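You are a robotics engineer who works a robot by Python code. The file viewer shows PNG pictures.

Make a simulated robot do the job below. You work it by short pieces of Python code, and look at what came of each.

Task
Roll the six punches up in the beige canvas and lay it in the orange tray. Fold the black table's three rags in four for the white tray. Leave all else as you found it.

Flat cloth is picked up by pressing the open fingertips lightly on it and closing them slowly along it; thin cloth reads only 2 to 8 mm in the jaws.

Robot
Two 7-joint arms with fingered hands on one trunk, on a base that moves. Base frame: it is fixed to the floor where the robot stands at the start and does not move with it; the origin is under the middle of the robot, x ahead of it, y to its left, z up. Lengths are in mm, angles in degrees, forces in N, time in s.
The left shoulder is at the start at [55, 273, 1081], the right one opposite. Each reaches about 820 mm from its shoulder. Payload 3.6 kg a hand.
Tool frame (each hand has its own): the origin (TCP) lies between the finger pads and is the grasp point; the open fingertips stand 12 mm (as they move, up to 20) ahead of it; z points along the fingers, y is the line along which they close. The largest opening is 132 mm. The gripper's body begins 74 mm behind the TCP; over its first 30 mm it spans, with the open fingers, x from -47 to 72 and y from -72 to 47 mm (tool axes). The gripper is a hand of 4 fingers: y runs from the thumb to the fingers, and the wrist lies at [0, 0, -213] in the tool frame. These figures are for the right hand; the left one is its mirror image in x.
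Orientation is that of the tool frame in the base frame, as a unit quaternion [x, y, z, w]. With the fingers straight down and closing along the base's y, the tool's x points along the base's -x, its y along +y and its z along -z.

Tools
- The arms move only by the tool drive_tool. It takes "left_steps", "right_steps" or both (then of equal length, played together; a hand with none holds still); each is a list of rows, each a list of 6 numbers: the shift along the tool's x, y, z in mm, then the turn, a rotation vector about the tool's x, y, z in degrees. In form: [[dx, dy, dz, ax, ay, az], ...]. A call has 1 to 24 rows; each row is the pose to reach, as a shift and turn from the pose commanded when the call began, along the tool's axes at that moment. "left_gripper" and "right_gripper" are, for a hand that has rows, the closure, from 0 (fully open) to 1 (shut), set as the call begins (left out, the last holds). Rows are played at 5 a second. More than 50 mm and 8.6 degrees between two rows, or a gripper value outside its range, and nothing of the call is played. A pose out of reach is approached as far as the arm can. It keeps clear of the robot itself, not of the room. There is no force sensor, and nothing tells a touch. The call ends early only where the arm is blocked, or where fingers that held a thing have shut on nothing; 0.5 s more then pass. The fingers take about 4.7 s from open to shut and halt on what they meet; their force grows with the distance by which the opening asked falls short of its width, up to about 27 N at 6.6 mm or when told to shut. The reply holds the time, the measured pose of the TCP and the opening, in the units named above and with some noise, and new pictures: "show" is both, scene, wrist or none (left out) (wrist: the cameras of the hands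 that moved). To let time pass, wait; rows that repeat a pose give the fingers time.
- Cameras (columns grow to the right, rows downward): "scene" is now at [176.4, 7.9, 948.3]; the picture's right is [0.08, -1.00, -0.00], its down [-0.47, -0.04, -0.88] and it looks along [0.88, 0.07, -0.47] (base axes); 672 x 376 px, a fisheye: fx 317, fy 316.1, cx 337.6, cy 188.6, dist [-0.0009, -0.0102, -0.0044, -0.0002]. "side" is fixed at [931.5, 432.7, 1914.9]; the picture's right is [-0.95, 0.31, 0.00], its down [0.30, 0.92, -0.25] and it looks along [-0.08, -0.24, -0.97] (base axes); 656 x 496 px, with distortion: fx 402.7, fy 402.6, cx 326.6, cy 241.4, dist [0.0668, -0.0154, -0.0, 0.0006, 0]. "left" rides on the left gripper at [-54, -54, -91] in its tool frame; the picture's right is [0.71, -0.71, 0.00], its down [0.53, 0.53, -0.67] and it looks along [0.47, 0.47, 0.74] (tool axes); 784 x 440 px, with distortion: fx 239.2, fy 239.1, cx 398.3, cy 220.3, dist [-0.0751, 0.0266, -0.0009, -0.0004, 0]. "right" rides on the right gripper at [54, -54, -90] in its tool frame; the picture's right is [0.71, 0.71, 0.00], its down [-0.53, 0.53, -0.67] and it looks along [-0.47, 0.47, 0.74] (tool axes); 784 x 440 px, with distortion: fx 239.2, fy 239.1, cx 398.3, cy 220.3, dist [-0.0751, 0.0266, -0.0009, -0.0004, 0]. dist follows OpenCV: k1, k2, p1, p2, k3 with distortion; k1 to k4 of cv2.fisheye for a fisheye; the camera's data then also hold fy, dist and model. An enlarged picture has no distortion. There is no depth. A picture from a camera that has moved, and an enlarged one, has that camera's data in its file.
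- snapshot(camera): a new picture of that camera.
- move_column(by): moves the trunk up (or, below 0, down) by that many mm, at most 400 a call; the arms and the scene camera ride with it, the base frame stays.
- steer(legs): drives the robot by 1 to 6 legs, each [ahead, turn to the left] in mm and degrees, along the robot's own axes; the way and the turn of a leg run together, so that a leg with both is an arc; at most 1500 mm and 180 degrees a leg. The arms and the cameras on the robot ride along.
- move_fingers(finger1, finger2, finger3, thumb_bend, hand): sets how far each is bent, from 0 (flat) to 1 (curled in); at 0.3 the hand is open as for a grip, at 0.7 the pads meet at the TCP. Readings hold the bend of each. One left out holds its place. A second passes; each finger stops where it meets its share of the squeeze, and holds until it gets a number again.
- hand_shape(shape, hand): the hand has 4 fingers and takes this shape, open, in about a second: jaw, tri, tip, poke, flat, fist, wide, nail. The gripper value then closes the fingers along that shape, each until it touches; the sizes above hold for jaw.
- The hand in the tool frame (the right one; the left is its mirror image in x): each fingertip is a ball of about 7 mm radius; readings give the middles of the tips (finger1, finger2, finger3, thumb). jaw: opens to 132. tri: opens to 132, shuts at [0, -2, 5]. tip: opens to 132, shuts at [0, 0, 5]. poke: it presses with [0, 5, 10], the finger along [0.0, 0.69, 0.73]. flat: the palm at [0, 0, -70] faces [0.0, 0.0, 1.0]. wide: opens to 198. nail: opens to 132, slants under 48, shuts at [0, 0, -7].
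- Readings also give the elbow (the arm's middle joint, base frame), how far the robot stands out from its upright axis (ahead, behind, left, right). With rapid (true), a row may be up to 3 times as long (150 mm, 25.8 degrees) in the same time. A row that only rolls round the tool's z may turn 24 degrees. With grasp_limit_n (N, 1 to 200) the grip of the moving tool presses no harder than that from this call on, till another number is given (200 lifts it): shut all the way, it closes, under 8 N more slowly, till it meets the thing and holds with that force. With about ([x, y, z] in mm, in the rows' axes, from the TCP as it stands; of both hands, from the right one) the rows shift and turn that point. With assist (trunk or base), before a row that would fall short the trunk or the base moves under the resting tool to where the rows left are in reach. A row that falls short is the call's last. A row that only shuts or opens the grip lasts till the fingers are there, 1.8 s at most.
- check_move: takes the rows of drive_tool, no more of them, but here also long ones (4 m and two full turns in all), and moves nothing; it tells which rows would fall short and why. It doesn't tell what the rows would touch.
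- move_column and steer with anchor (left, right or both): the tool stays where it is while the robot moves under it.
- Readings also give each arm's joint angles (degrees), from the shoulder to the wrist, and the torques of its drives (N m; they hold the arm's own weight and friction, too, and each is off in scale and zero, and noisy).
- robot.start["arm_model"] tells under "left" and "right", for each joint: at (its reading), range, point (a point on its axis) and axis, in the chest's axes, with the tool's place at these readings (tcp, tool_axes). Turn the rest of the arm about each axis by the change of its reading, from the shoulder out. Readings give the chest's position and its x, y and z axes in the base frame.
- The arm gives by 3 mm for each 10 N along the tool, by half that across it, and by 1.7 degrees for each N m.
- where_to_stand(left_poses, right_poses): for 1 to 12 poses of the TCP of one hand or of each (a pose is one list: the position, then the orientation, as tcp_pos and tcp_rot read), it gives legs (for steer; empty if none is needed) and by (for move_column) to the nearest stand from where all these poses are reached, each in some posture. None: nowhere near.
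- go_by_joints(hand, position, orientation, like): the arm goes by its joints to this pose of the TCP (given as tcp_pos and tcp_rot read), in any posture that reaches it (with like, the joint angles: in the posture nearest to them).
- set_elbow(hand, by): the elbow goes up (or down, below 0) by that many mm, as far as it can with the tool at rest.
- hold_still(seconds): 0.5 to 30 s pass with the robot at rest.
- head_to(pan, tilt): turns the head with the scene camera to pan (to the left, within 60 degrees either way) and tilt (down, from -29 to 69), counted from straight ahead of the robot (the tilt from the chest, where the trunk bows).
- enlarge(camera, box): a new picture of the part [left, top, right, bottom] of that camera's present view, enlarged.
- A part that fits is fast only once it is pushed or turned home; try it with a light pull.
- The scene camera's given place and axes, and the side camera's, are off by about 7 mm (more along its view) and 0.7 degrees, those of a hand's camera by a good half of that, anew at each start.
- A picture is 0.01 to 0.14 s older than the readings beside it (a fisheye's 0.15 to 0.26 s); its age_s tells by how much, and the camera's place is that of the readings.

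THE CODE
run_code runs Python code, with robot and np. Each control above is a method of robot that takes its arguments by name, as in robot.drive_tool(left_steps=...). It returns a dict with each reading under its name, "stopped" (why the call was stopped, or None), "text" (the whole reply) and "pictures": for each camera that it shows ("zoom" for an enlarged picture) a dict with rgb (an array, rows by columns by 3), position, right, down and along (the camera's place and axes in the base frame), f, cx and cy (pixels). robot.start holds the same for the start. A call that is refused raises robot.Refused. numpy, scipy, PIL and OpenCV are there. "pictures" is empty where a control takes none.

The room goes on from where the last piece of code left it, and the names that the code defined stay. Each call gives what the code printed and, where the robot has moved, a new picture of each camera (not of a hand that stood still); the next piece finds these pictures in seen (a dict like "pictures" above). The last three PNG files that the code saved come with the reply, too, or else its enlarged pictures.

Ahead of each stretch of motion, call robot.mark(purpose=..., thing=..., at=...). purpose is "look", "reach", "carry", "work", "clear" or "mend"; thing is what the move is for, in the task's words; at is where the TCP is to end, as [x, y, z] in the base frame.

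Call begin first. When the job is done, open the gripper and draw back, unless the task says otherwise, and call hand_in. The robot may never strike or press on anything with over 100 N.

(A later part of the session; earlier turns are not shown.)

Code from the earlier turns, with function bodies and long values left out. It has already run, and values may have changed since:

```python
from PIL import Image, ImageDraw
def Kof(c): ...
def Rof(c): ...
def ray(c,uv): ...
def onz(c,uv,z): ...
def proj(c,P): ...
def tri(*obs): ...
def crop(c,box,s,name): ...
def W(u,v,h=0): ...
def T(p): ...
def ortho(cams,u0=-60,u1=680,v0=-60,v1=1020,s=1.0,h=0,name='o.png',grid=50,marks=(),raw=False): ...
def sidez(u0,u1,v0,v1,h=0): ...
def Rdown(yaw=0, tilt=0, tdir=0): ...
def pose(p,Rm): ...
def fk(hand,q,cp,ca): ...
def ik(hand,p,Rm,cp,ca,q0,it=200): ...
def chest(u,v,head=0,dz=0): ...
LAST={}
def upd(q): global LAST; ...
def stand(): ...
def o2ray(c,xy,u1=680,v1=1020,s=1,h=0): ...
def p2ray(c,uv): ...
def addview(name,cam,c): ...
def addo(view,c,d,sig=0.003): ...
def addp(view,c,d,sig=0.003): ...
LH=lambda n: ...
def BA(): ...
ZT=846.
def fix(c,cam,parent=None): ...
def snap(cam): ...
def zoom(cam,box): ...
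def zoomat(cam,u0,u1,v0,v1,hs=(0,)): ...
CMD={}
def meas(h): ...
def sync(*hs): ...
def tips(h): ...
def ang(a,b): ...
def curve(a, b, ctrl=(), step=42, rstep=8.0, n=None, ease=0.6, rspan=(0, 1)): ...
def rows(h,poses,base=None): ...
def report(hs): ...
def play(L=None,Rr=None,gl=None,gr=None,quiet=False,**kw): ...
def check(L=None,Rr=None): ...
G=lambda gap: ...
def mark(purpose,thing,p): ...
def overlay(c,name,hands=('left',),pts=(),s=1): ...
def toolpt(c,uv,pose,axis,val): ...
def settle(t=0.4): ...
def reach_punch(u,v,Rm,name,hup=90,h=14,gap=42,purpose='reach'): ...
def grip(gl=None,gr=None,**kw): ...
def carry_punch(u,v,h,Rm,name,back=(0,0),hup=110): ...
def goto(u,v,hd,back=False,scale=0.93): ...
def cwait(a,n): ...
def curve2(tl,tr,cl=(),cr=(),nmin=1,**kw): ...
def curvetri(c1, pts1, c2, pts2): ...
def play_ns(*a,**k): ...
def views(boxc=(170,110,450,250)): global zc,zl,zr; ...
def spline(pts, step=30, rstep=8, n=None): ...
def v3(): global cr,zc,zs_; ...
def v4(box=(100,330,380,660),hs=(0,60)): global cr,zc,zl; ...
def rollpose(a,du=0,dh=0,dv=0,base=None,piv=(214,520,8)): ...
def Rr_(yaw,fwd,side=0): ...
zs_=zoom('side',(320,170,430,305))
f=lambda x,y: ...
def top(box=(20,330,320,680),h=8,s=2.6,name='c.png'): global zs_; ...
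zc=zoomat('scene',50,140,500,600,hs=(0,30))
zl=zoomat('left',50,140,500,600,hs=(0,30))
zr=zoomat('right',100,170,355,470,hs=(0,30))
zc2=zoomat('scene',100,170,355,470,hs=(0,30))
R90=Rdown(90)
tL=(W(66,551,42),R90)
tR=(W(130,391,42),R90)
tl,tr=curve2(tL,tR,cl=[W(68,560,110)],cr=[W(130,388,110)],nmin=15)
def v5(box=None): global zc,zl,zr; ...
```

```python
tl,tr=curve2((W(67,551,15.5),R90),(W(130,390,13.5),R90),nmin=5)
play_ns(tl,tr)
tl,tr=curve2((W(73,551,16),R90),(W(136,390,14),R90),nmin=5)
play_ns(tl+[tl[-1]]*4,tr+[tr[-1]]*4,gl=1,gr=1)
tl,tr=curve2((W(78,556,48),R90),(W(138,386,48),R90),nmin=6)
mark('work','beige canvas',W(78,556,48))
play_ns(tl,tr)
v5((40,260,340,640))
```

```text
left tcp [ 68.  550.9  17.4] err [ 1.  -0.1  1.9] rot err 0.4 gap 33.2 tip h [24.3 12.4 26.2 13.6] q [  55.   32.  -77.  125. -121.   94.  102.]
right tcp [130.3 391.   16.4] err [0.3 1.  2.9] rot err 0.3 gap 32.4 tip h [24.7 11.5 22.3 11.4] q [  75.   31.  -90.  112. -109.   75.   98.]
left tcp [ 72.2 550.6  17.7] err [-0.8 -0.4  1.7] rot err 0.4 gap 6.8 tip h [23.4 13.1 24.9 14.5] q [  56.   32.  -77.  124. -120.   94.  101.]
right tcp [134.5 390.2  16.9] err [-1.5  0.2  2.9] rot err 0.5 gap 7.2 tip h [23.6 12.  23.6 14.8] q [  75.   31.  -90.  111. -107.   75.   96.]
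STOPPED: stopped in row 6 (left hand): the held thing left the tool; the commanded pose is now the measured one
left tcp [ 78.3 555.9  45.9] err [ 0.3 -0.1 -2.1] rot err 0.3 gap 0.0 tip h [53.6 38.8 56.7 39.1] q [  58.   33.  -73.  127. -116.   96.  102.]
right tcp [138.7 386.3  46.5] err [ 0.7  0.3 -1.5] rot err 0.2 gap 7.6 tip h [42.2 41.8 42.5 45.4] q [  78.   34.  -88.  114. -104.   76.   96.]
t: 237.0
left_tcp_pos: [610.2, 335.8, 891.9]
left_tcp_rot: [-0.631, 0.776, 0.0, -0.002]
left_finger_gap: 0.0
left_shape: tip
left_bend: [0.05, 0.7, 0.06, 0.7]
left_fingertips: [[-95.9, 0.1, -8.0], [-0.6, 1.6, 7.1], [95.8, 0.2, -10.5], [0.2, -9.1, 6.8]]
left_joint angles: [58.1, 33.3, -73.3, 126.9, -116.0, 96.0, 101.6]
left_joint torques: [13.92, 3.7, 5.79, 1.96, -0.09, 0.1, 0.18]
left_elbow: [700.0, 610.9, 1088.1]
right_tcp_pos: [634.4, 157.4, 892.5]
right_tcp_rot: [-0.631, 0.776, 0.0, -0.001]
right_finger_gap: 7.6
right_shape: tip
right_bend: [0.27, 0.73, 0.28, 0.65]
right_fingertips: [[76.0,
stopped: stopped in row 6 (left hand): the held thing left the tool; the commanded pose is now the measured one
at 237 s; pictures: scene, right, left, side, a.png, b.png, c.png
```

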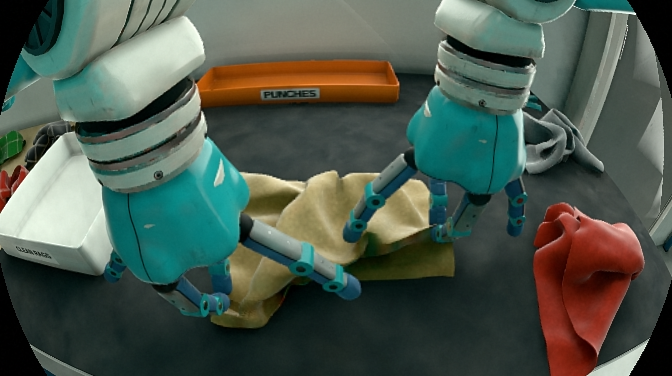

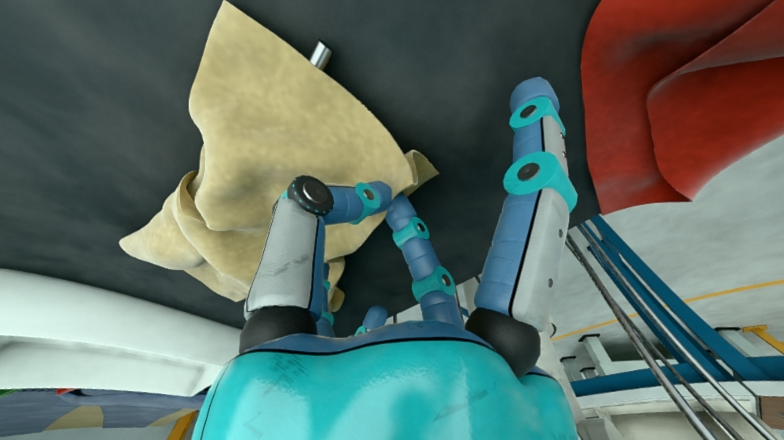

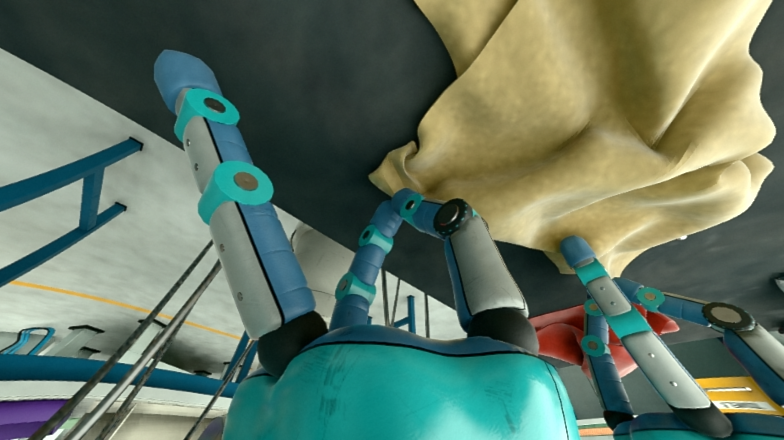

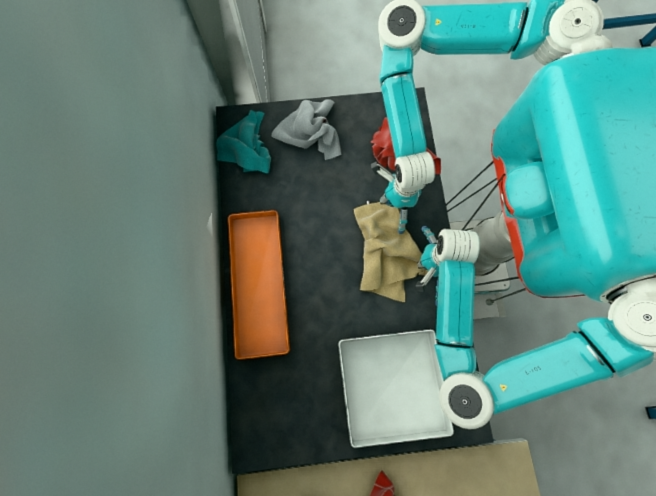

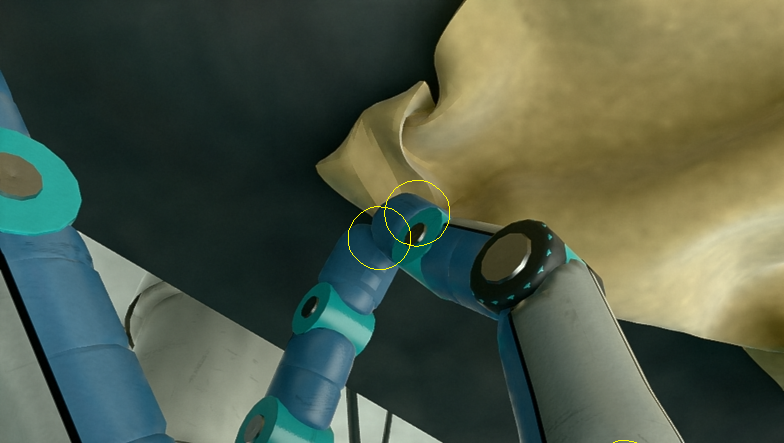

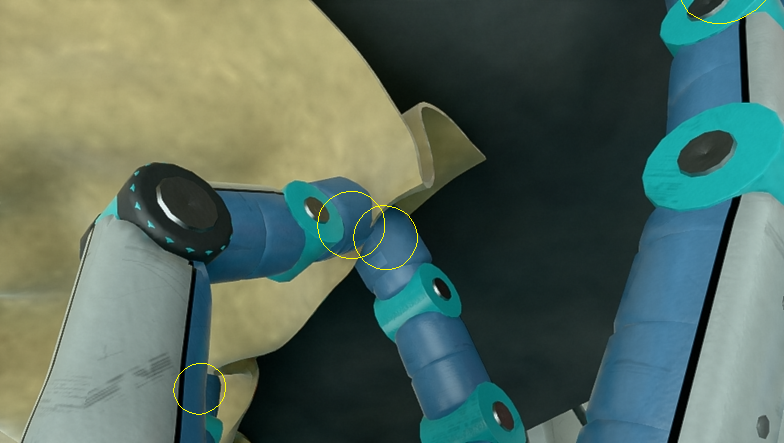

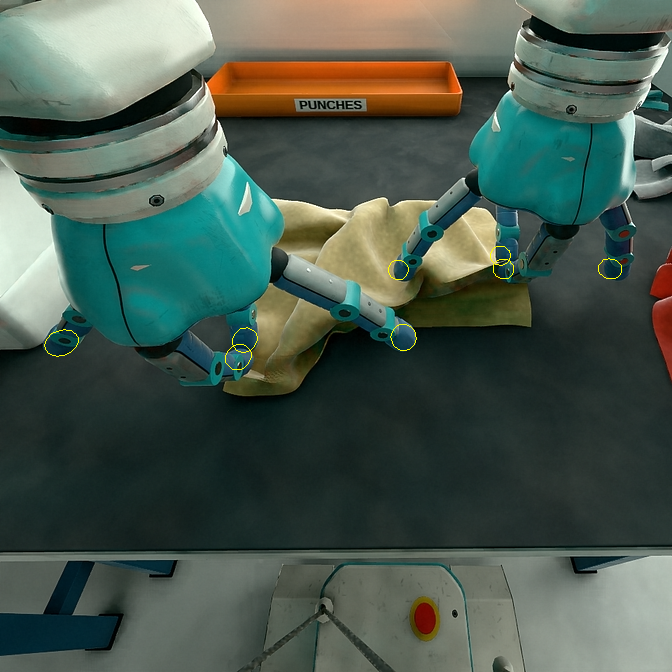

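```python
zl=zoom('left',[300,40,560,260]);ortho(zl,40,180,500,620,5,8,'a.png',grid=20,marks=[T(p) for p in tips('left')])
zc=zoomat('scene',50,140,500,600,hs=(0,30));Image.fromarray(zc['rgb']).save('b.png')
```

```text
at 237 s; pictures: a.png, b.png
```

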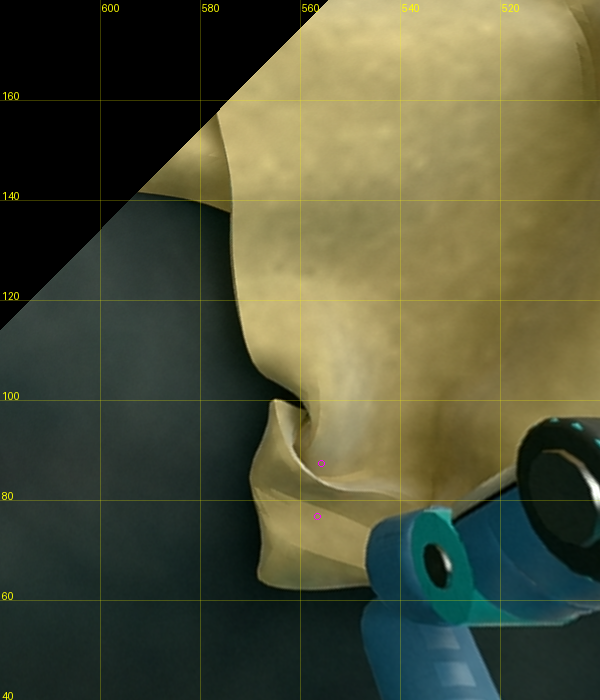

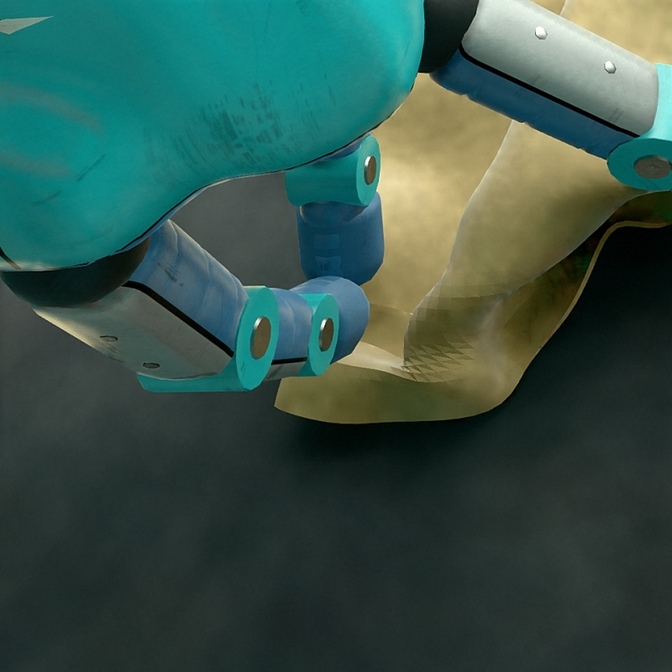

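```python
mark('mend','beige canvas corner',W(84,552,14))
tl=curve(CMD['left'],(W(83,552,30),R90),n=6)
play_ns(tl,gl=G(52))
tl=curve(CMD['left'],(W(83,552,14),R90),n=4)
play_ns(tl)
tl=curve(CMD['left'],(W(92,552,14),R90),n=6)
play_ns(tl+[tl[-1]]*5,gl=1)
tl=curve(CMD['left'],(W(98,556,50),R90),n=7)
play_ns(tl)
v5((40,260,340,640))
```

```text
left tcp [ 83.  552.4  29.8] err [-0.   0.4 -0.2] rot err 0.3 gap 51.2 tip h [39.1 24.5 39.  23.5] q [  57.   32.  -75.  124. -118.   94.  100.]
left tcp [ 83.4 552.2  17.3] err [0.4 0.2 3.3] rot err 0.5 gap 52.0 tip h [26.5 11.8 26.6 12. ] q [  56.   32.  -76.  123. -120.   93.   99.]
left tcp [ 91.1 552.   17.1] err [-0.9 -0.   3.1] rot err 0.3 gap 7.2 tip h [12.8 17.2 13.5 11.6] q [  56.   32.  -75.  122. -119.   93.   98.]
left tcp [ 97.5 556.2  50.3] err [-0.5  0.2  0.3] rot err 0.3 gap 6.8 tip h [46.1 50.4 46.6 44.8] q [  59.   34.  -72.  124. -114.   95.   98.]
at 245 s; pictures: scene, left, side, a.png, b.png, c.png
```

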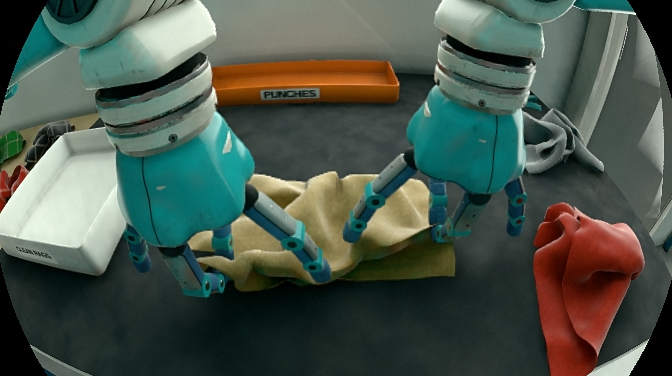

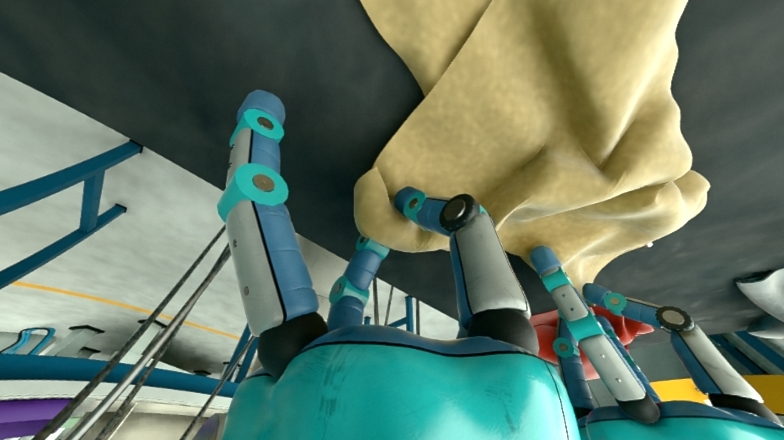

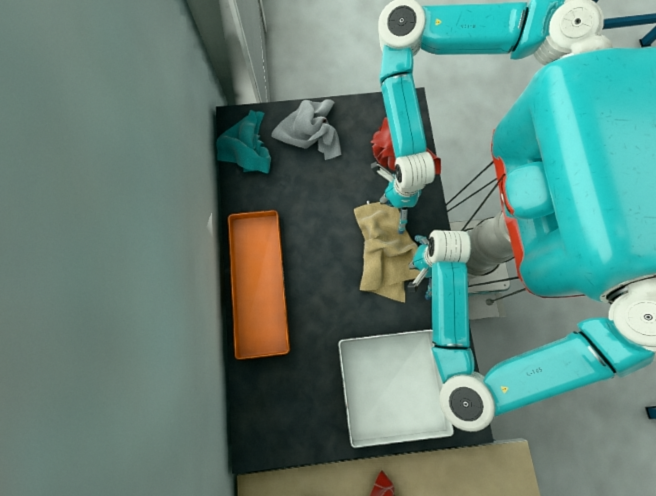

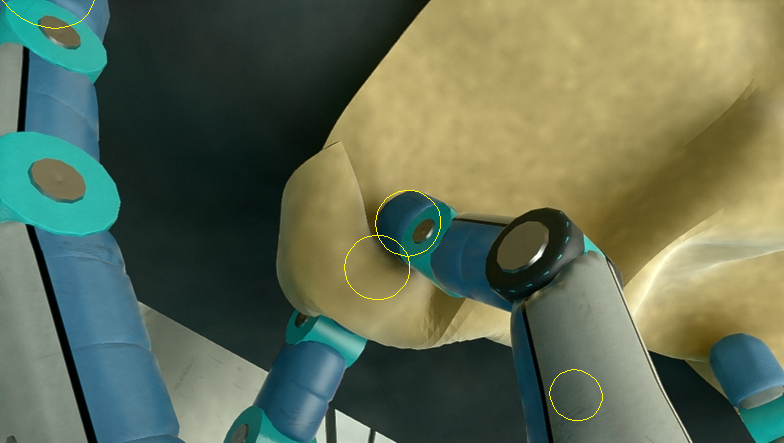

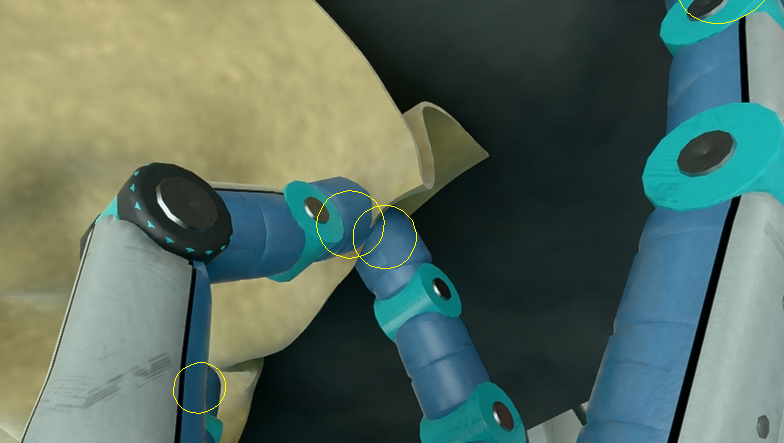

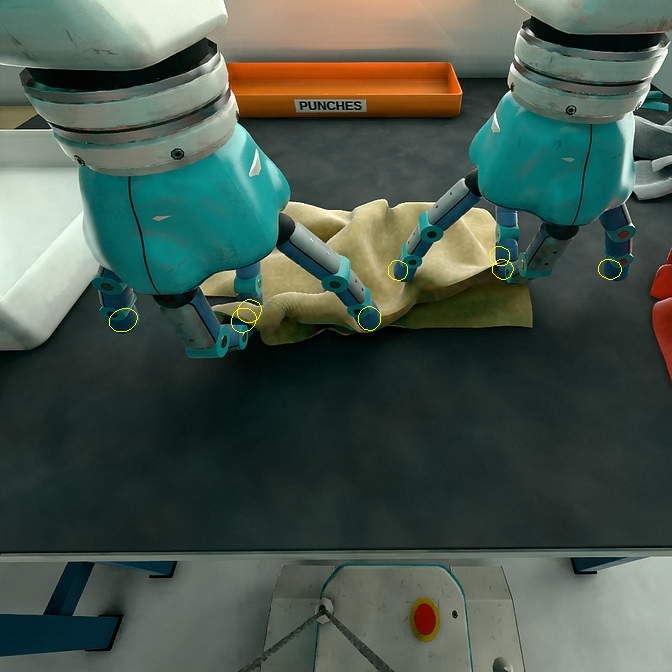

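```python
wl=[CMD['left'],(W(160,585,108),R90),(W(255,600,138),R90),(W(335,603,105),Rdown(90,4,0)),(W(375,604,52),Rdown(90,6,0))]
wr=[CMD['right'],(W(180,368,92),R90),(W(255,357,116),R90),(W(322,354,92),Rdown(90,4,0)),(W(356,353,50),Rdown(90,6,0))]
tl=spline(wl,step=22);tr=spline(wr,n=len(tl))
print(len(tl));check(tl,tr)
mark('work','beige canvas',wl[-1][0])
play_ns(tl,tr)
print(LAST['left_joint torques'],LAST['right_joint torques'])
zc=zoomat('scene',110,400,340,640,hs=(0,50));overlay(zc,'b.png',hands=())
top((80,480,300,680),h=8,s=2.2)
```

```text
18
every row is in reach
left fingertips at the last pose, as now bent (base frame): [[926.0, 396.0, 894.0], [907.0, 323.0, 898.0], [895.0, 248.0, 894.0], [917.0, 321.0, 894.0]]
right fingertips at the last pose, as now bent (base frame): [[825.0, 6.0, 892.0], [841.0, 80.0, 891.0], [856.0, 153.0, 892.0], [850.0, 78.0, 896.0]]
left tcp [373.4 597.9  54.4] err [-1.6 -6.1  2.4] rot err 0.7 gap 6.8 tip h [49.8 54.2 51.2 49.6] q [  70.   28.  -66.   65. -109.   82.   50.]
right tcp [354.7 360.7  51.5] err [-1.3  7.7  1.5] rot err 0.8 gap 7.2 tip h [46.2 46.9 49.3 51.5] q [ 80.  27. -84.  67. -96.  72.  57.]
[18.15, 15.66, 4.2, -3.09, -2.72, 1.57, 0.17] [14.39, 12.37, 0.8, -3.62, -1.61, 2.04, -0.01]
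at 249 s; pictures: scene, right, left, side, b.png, c.png
```

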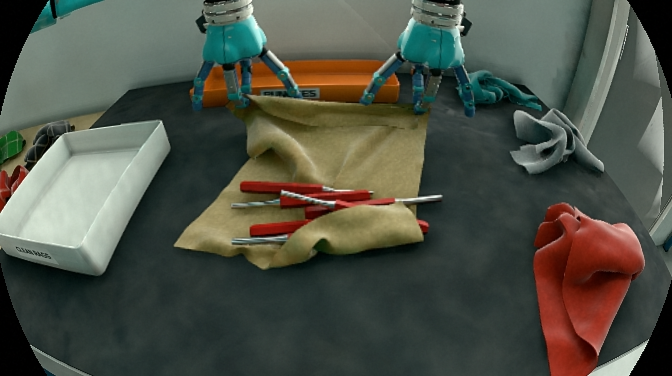

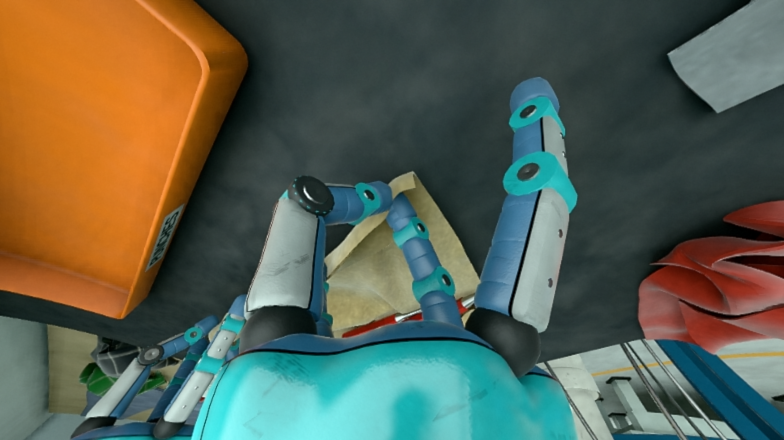

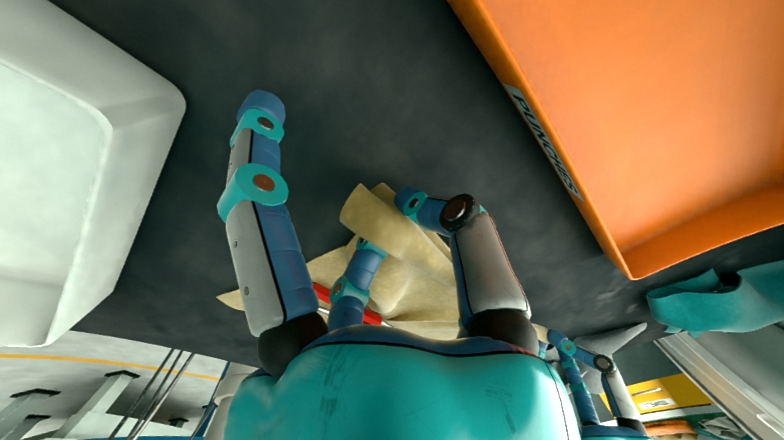

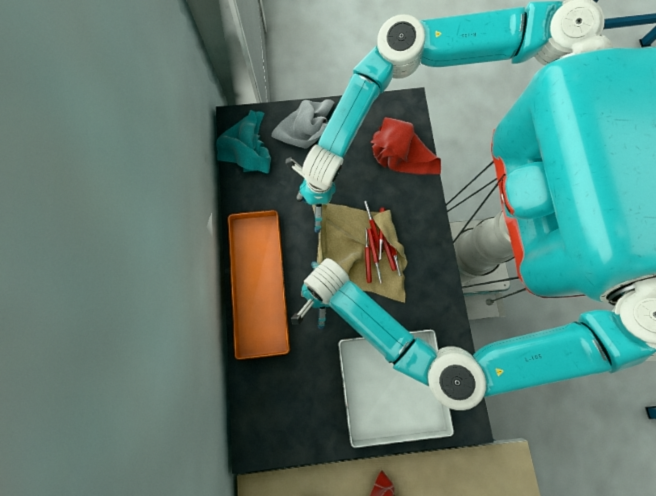

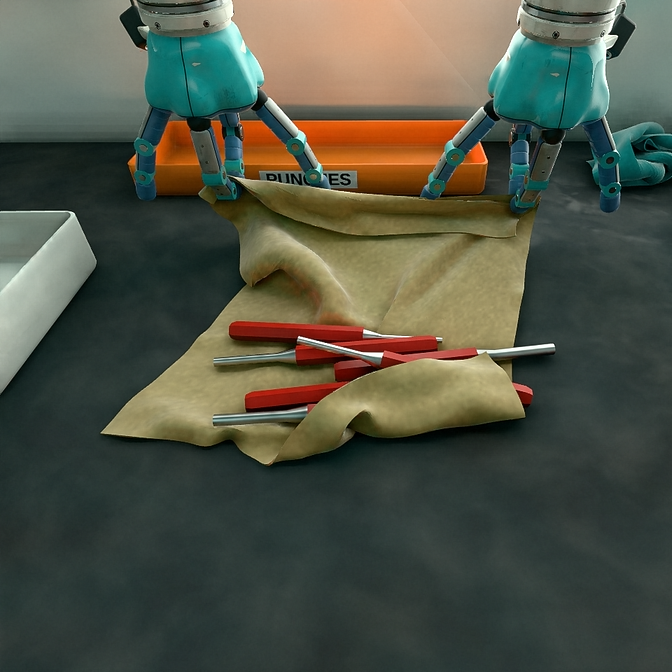

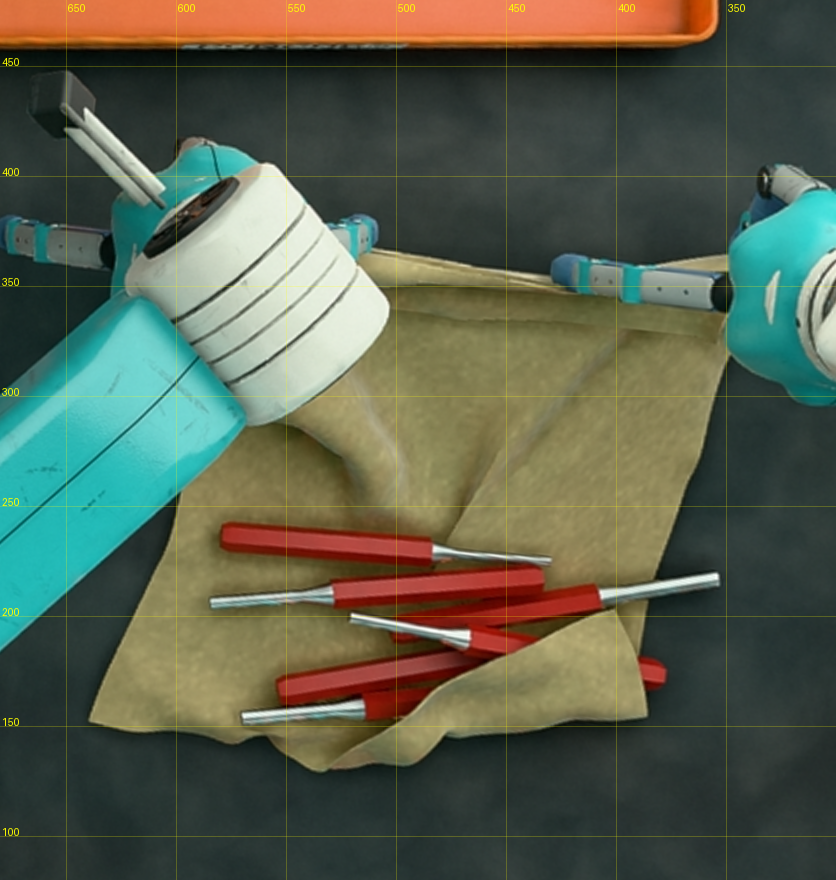

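```python
R6=Rdown(90,6,0)
tl,tr=curve2((W(378,602,23),R6),(W(366,355,22),R6),nmin=5)
mark('clear','beige canvas',W(378,602,23))
play_ns(tl,tr)
tl,tr=curve2((W(380,599,24),R6),(W(368,359,23),R6),nmin=6)
play_ns(tl,tr,gl=G(44),gr=G(44))
tL=(W(170,690,150),Rdown(90));tR=(W(200,330,140),Rdown(90))
tl,tr=curve2(tL,tR,cl=[W(385,600,130),W(290,660,160)],cr=[W(373,358,130),W(290,340,150)],step=36)
check(tl,tr)
play_ns(tl,tr,gl=G(56),gr=G(40))
zc=zoomat('scene',110,400,340,640,hs=(0,30));overlay(zc,'b.png',hands=())
top((80,480,300,680),h=8,s=2.2)
```

```text
left tcp [377.7 596.8  25.3] err [-0.3 -5.2  2.3] rot err 0.8 gap 6.8 tip h [20.6 25.1 22.2 20.6] q [  69.   26.  -67.   61. -111.   78.   48.]
right tcp [364.  361.3  23.6] err [-2.   6.3  1.6] rot err 0.6 gap 7.2 tip h [18.4 19.  20.8 23.6] q [ 78.  23. -84.  60. -97.  70.  53.]
left tcp [379.8 599.   24.1] err [-0.2 -0.   0.1] rot err 0.3 gap 44.0 tip h [32.6 15.4 33.3 21.8] q [  69.   26.  -68.   60. -111.   78.   48.]
right tcp [368.  358.8  22.7] err [ 0.  -0.2 -0.3] rot err 0.2 gap 44.4 tip h [32.3 12.9 32.5 20. ] q [ 78.  23. -84.  59. -97.  70.  52.]
every row is in reach
left fingertips at the last pose, as now bent (base frame): [[746.0, 540.0, 1004.0], [698.0, 454.0, 990.0], [707.0, 355.0, 1005.0], [754.0, 443.0, 991.0]]
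right fingertips at the last pose, as now bent (base frame): [[663.0, -4.0, 996.0], [654.0, 96.0, 980.0], [702.0, 184.0, 996.0], [711.0, 84.0, 981.0]]
left tcp [168.4 691.  149.7] err [-1.6  1.  -0.3] rot err 0.4 gap 55.6 tip h [158.1 144.5 159.  144.7] q [ 62.  62. -57. 126. -95.  95.  75.]
right tcp [199.7 329.8 139.8] err [-0.3 -0.2 -0.2] rot err 0.3 gap 39.6 tip h [147.8 134.7 147.8 134.9] q [ 84.  47. -80. 112. -90.  81.  81.]
at 256 s; pictures: scene, right, left, side, b.png, c.png
```

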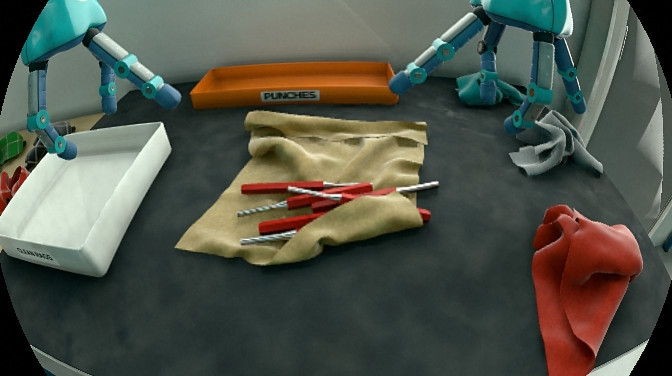

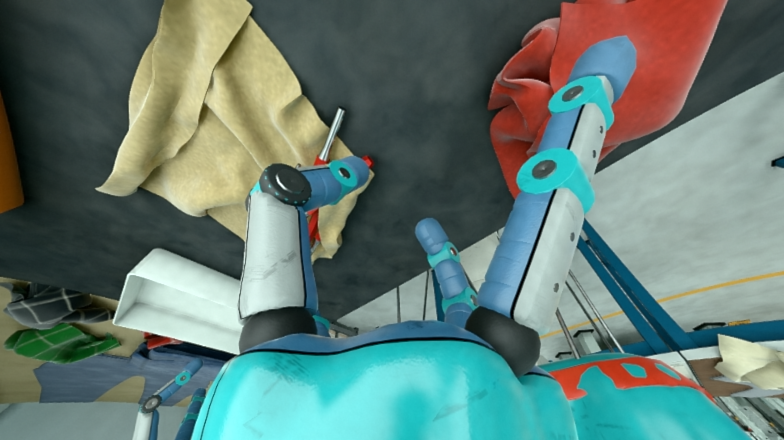

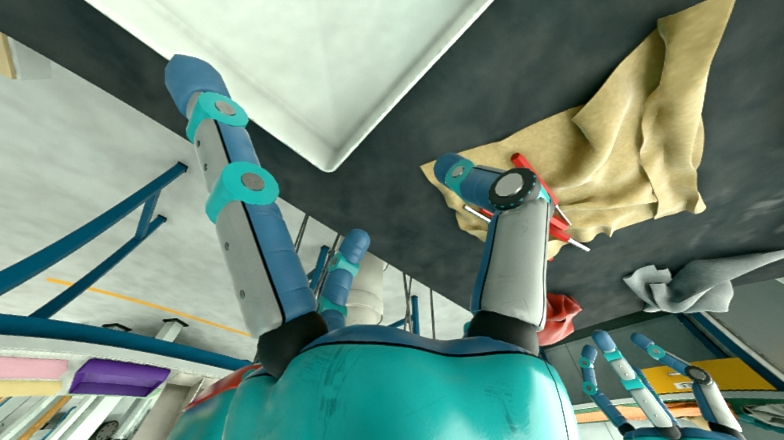

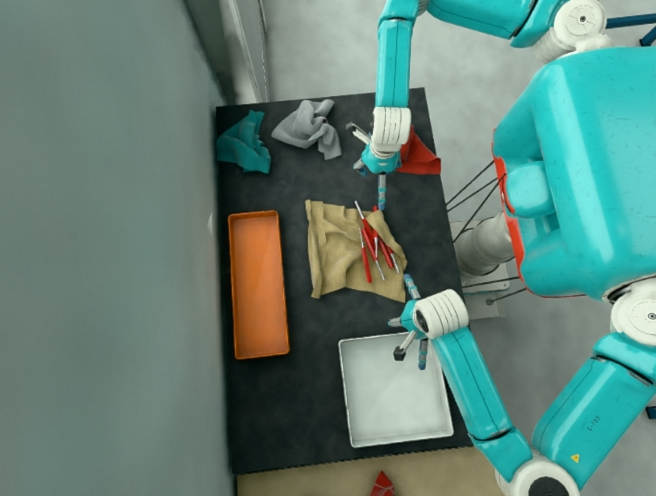

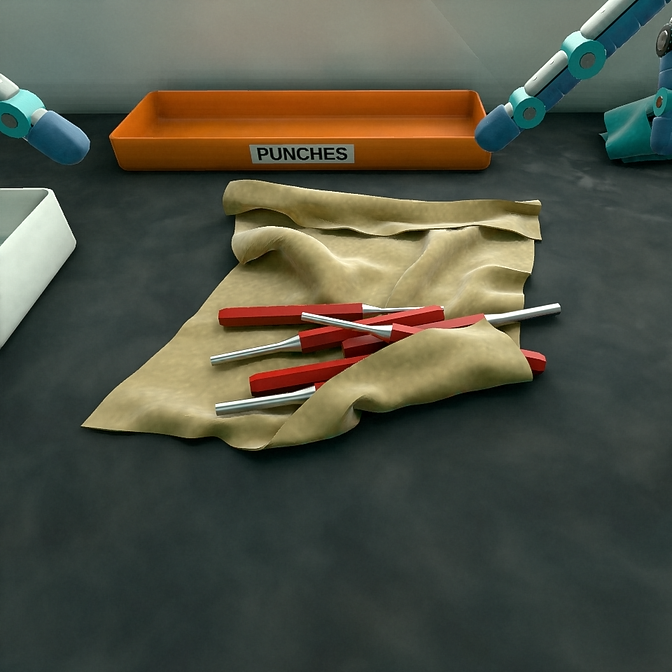

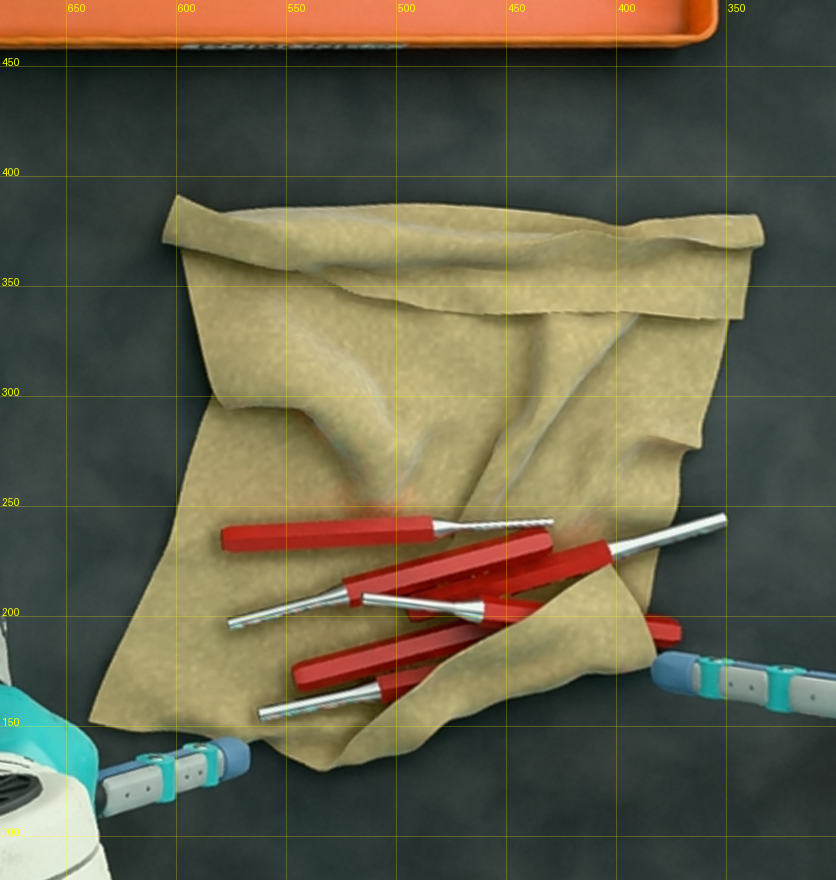

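```python
zc=zoomat('scene',230,400,340,620,hs=(0,25));Image.fromarray(zc['rgb']).save('a.png')
zl=zoomat('left',230,400,500,620,hs=(0,25));Image.fromarray(zl['rgb']).save('b.png')
zr=zoomat('right',200,400,340,460,hs=(0,25));Image.fromarray(zr['rgb']).save('c.png')
```

```text
at 256 s; pictures: a.png, b.png, c.png
```

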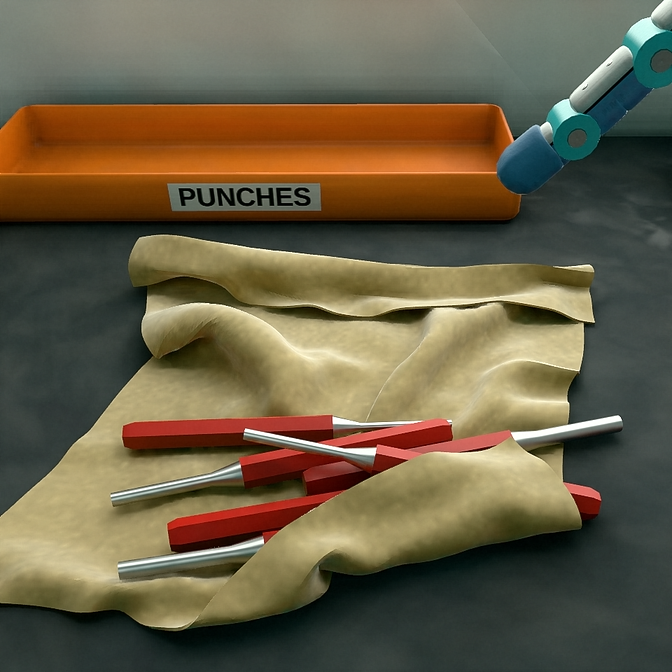

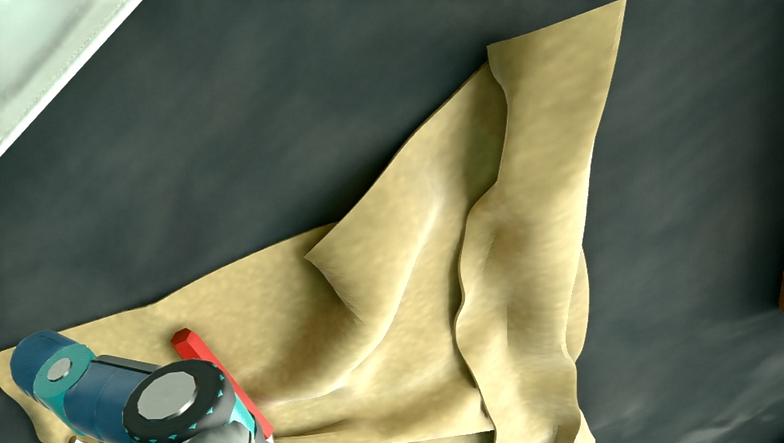

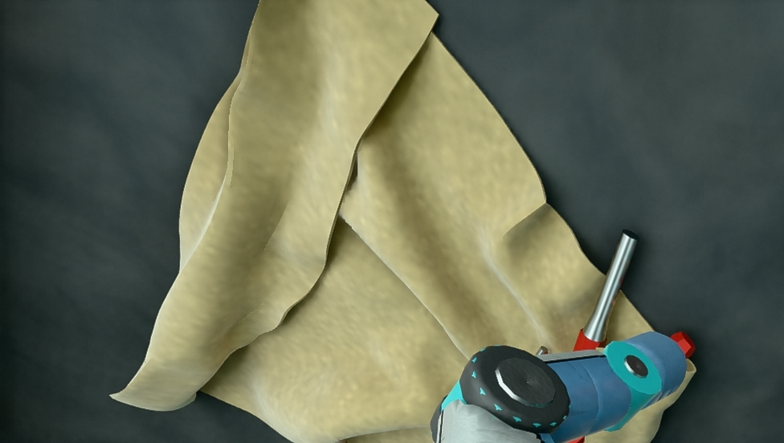

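```python
top((120,350,330,610),h=12,s=4,name='c.png')
zc=zoomat('scene',140,260,345,590,hs=(0,30));Image.fromarray(zc['rgb']).save('a.png')
```

```text
at 256 s; pictures: c.png, a.png
```

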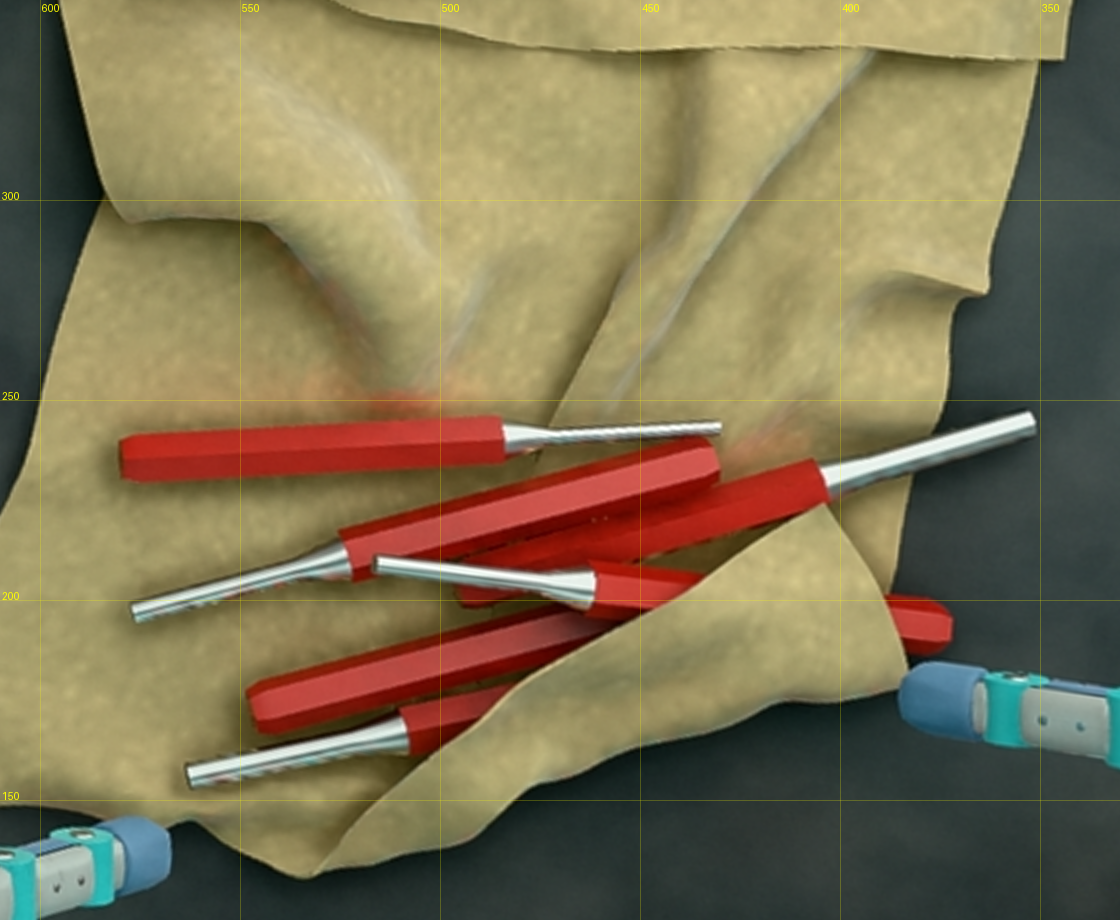

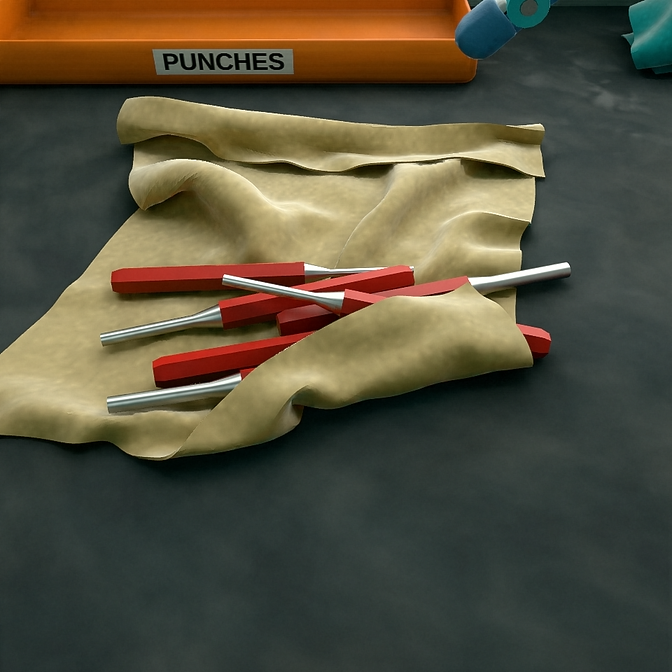

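```python
def sidepx(x,y,u1=350,v1=610,s=4,h=12): return proj(zs_,W(u1-y/s,v1-x/s,h))
ends={'P4 tip':((374,564),(224,280)),'P4 cone':((596,585),(344,301)),'P4 butt':((950,628),(549,342)),
'P2 tip':((133,612),(102,340)),'P2 cone':((346,553),(220,316)),'P2 butt':((717,458),(412,277)),
'P3 tip':((1033,423),(569,268)),'P3 cone':((822,481),(468,286)),'P3 butt':((458,586),(280,324)),
'P1 butt':((121,458),(113,281)),'P1 cone':((503,438),(305,270)),
'P5 butt':((252,705),(155,373)),'P6 tip':((187,775),(108,404)),'P6 cone':((405,732),(240,384))}
E={}
for n,(a,b) in ends.items():
    P,e=tri((zs_,sidepx(*a)),(zc,b));E[n]=T(P);print(n,T(P),e)
```

```text
P4 tip [211.9 518.8  28.1] [0.7, 0.7]
P4 cone [205.4 463.4  21.2] [0.3, 0.3]
P4 butt [192.3 370.7   7.2] [0.1, 0.1]
P2 tip [196.3 575.2   5.5] [0.5, 0.5]
P2 cone [211.  522.2   6.3] [0.0, 0.0]
P2 butt [235.3 429.5   8.7] [0.2, 0.2]
P3 tip [243.7 349.1   6.8] [0.6, 0.6]
P3 cone [229.3 402.6   7.8] [0.5, 0.5]
P3 butt [203.2 493.9   8.3] [0.6, 0.6]
P1 butt [235.2 578.5   7. ] [0.4, 0.4]
P1 cone [240.4 483.    9.1] [0.4, 0.4]
P5 butt [173.5 546.    9. ] [0.3, 0.3]
P6 tip [156.2 562.3   9.8] [0.5, 0.5]
P6 cone [166.7 508.2   9.8] [0.1, 0.1]
at 256 s; pictures: none, as the robot has not moved
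```

```python
R82=Rdown(82)
tg=(W(201.5,454,58),R82)
tl=curve(CMD['left'],tg,ctrl=[W(200,500,150)],step=34)
check(tl)
mark('reach','top punch',W(201.5,454,33))
play_ns(tl,gl=G(24))
zl=zoom('left',[300,110,520,290]);overlay(zl,'a.png',hands=('left',))
ortho(zl,160,250,410,530,7,24,'b.png',grid=10,marks=[T(p) for p in tips('left')])
```

```text
every row is in reach
left fingertips at the last pose, as now bent (base frame): [[741.0, 299.0, 912.0], [676.0, 223.0, 899.0], [677.0, 121.0, 913.0], [741.0, 200.0, 899.0]]
left tcp [201.1 453.9  58.4] err [-0.4 -0.1  0.4] rot err 0.2 gap 24.0 tip h [63.4 53.1 65.9 53.9] q [  71.   17.  -72.   89. -108.   90.   76.]
at 258 s; pictures: scene, left, side, a.png, b.png
```

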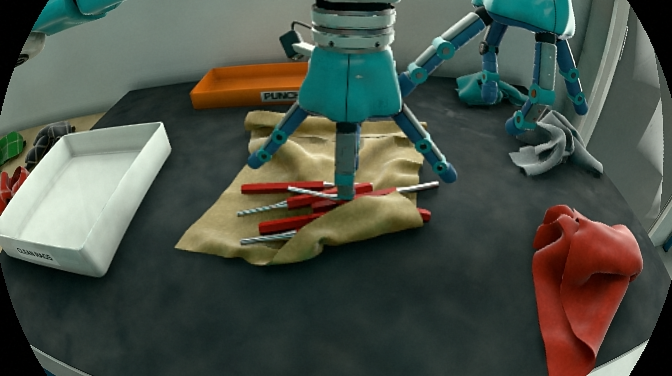

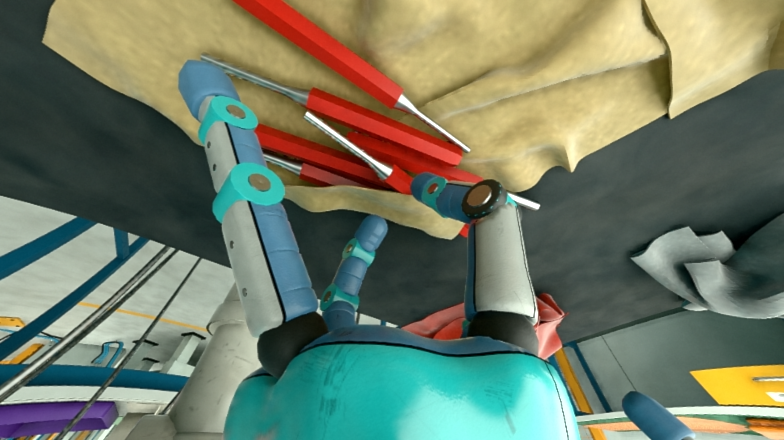

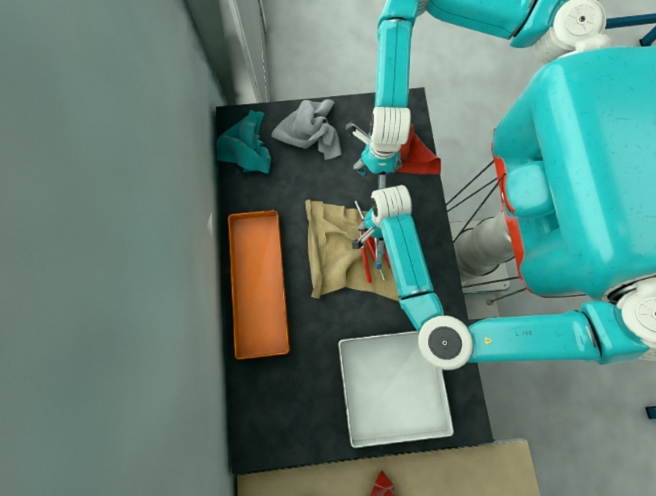

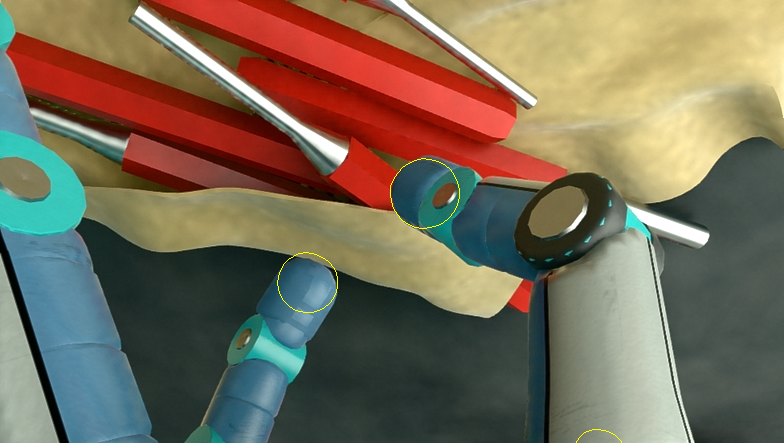

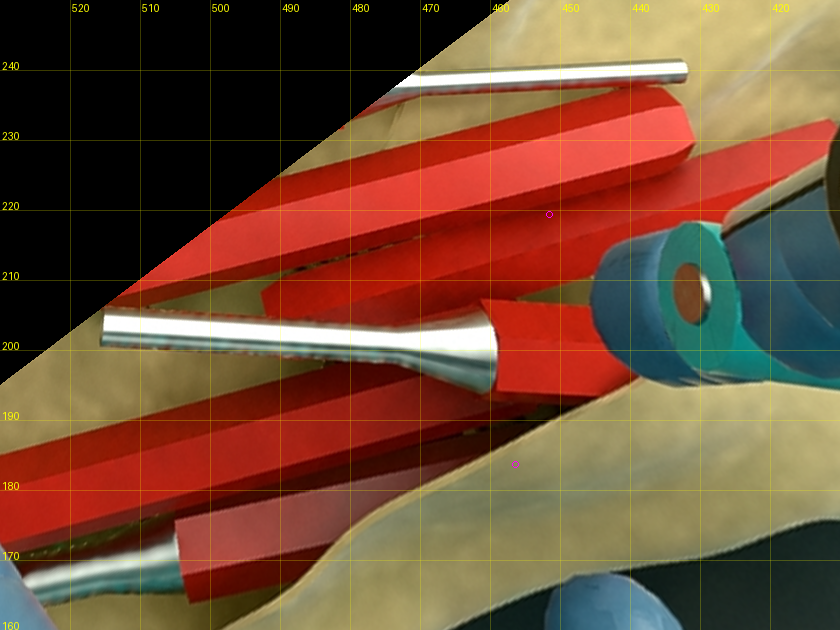

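```python
tl=curve(CMD['left'],(W(200,452,31.5),R82),n=4)
play_ns(tl)
grip(gl=1)
mark('carry','top punch',W(268,506,24))
tl=curve(CMD['left'],(W(212,520,52),R82),ctrl=[W(203,475,38)],n=8)
play_ns(tl)
zl=zoom('left',[250,60,560,290]);overlay(zl,'a.png',hands=())
zc=zoomat('scene',140,300,345,600,hs=(0,50));Image.fromarray(zc['rgb']).save('b.png')
```

```text
left tcp [199.6 452.6  31.5] err [-0.4  0.6  0. ] rot err 0.3 gap 24.0 tip h [36.4 26.2 39.6 27. ] q [  69.   16.  -74.   87. -111.   87.   75.]
left tcp [199.1 451.5  33.2] err [-0.9 -0.5  1.7] rot err 0.3 gap 3.2 tip h [34.9 25.6 34.7 28.1] q [  69.   16.  -74.   87. -111.   87.   75.]
STOPPED: stopped in row 6 (left hand): the held thing left the tool; the commanded pose is now the measured one
left tcp [208.2 504.   46.5] err [ -3.8 -16.   -5.5] rot err 0.2 gap 0.0 tip h [54.8 39.1 56.5 43.1] q [  68.   25.  -72.   95. -109.   88.   74.]
t: 263.4
left_tcp_pos: [726.6, 258.2, 892.5]
left_tcp_rot: [-0.574, 0.819, -0.001, -0.001]
left_finger_gap: 0.0
left_shape: tip
left_bend: [0.05, 0.7, 0.05, 0.7]
left_fingertips: [[-96.0, 0.0, -8.6], [-0.2, 5.1, 7.4], [94.9, -0.4, -9.7], [-0.2, -5.6, 3.4]]
left_joint angles: [68.2, 24.9, -72.4, 94.7, -109.0, 88.0, 73.8]
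left_joint torques: [17.14, 2.55, 6.91, 1.38, -0.15, 0.1, 0.14]
left_elbow: [716.9, 548.0, 1126.0]
right_tcp_pos: [682.8, 89.8, 985.9]
right_tcp_rot: [-0.629, 0.777, 0.0, 0.001]
right_finger_gap: 39.6
right_shape: tip
right_bend: [0.06, 0.58, 0.06, 0.58]
right_fingertips: [[95.
stopped: stopped in row 6 (left hand): the held thing left the tool; the commanded pose is now the measured one
at 263 s; pictures: scene, left, side, a.png, b.png
```

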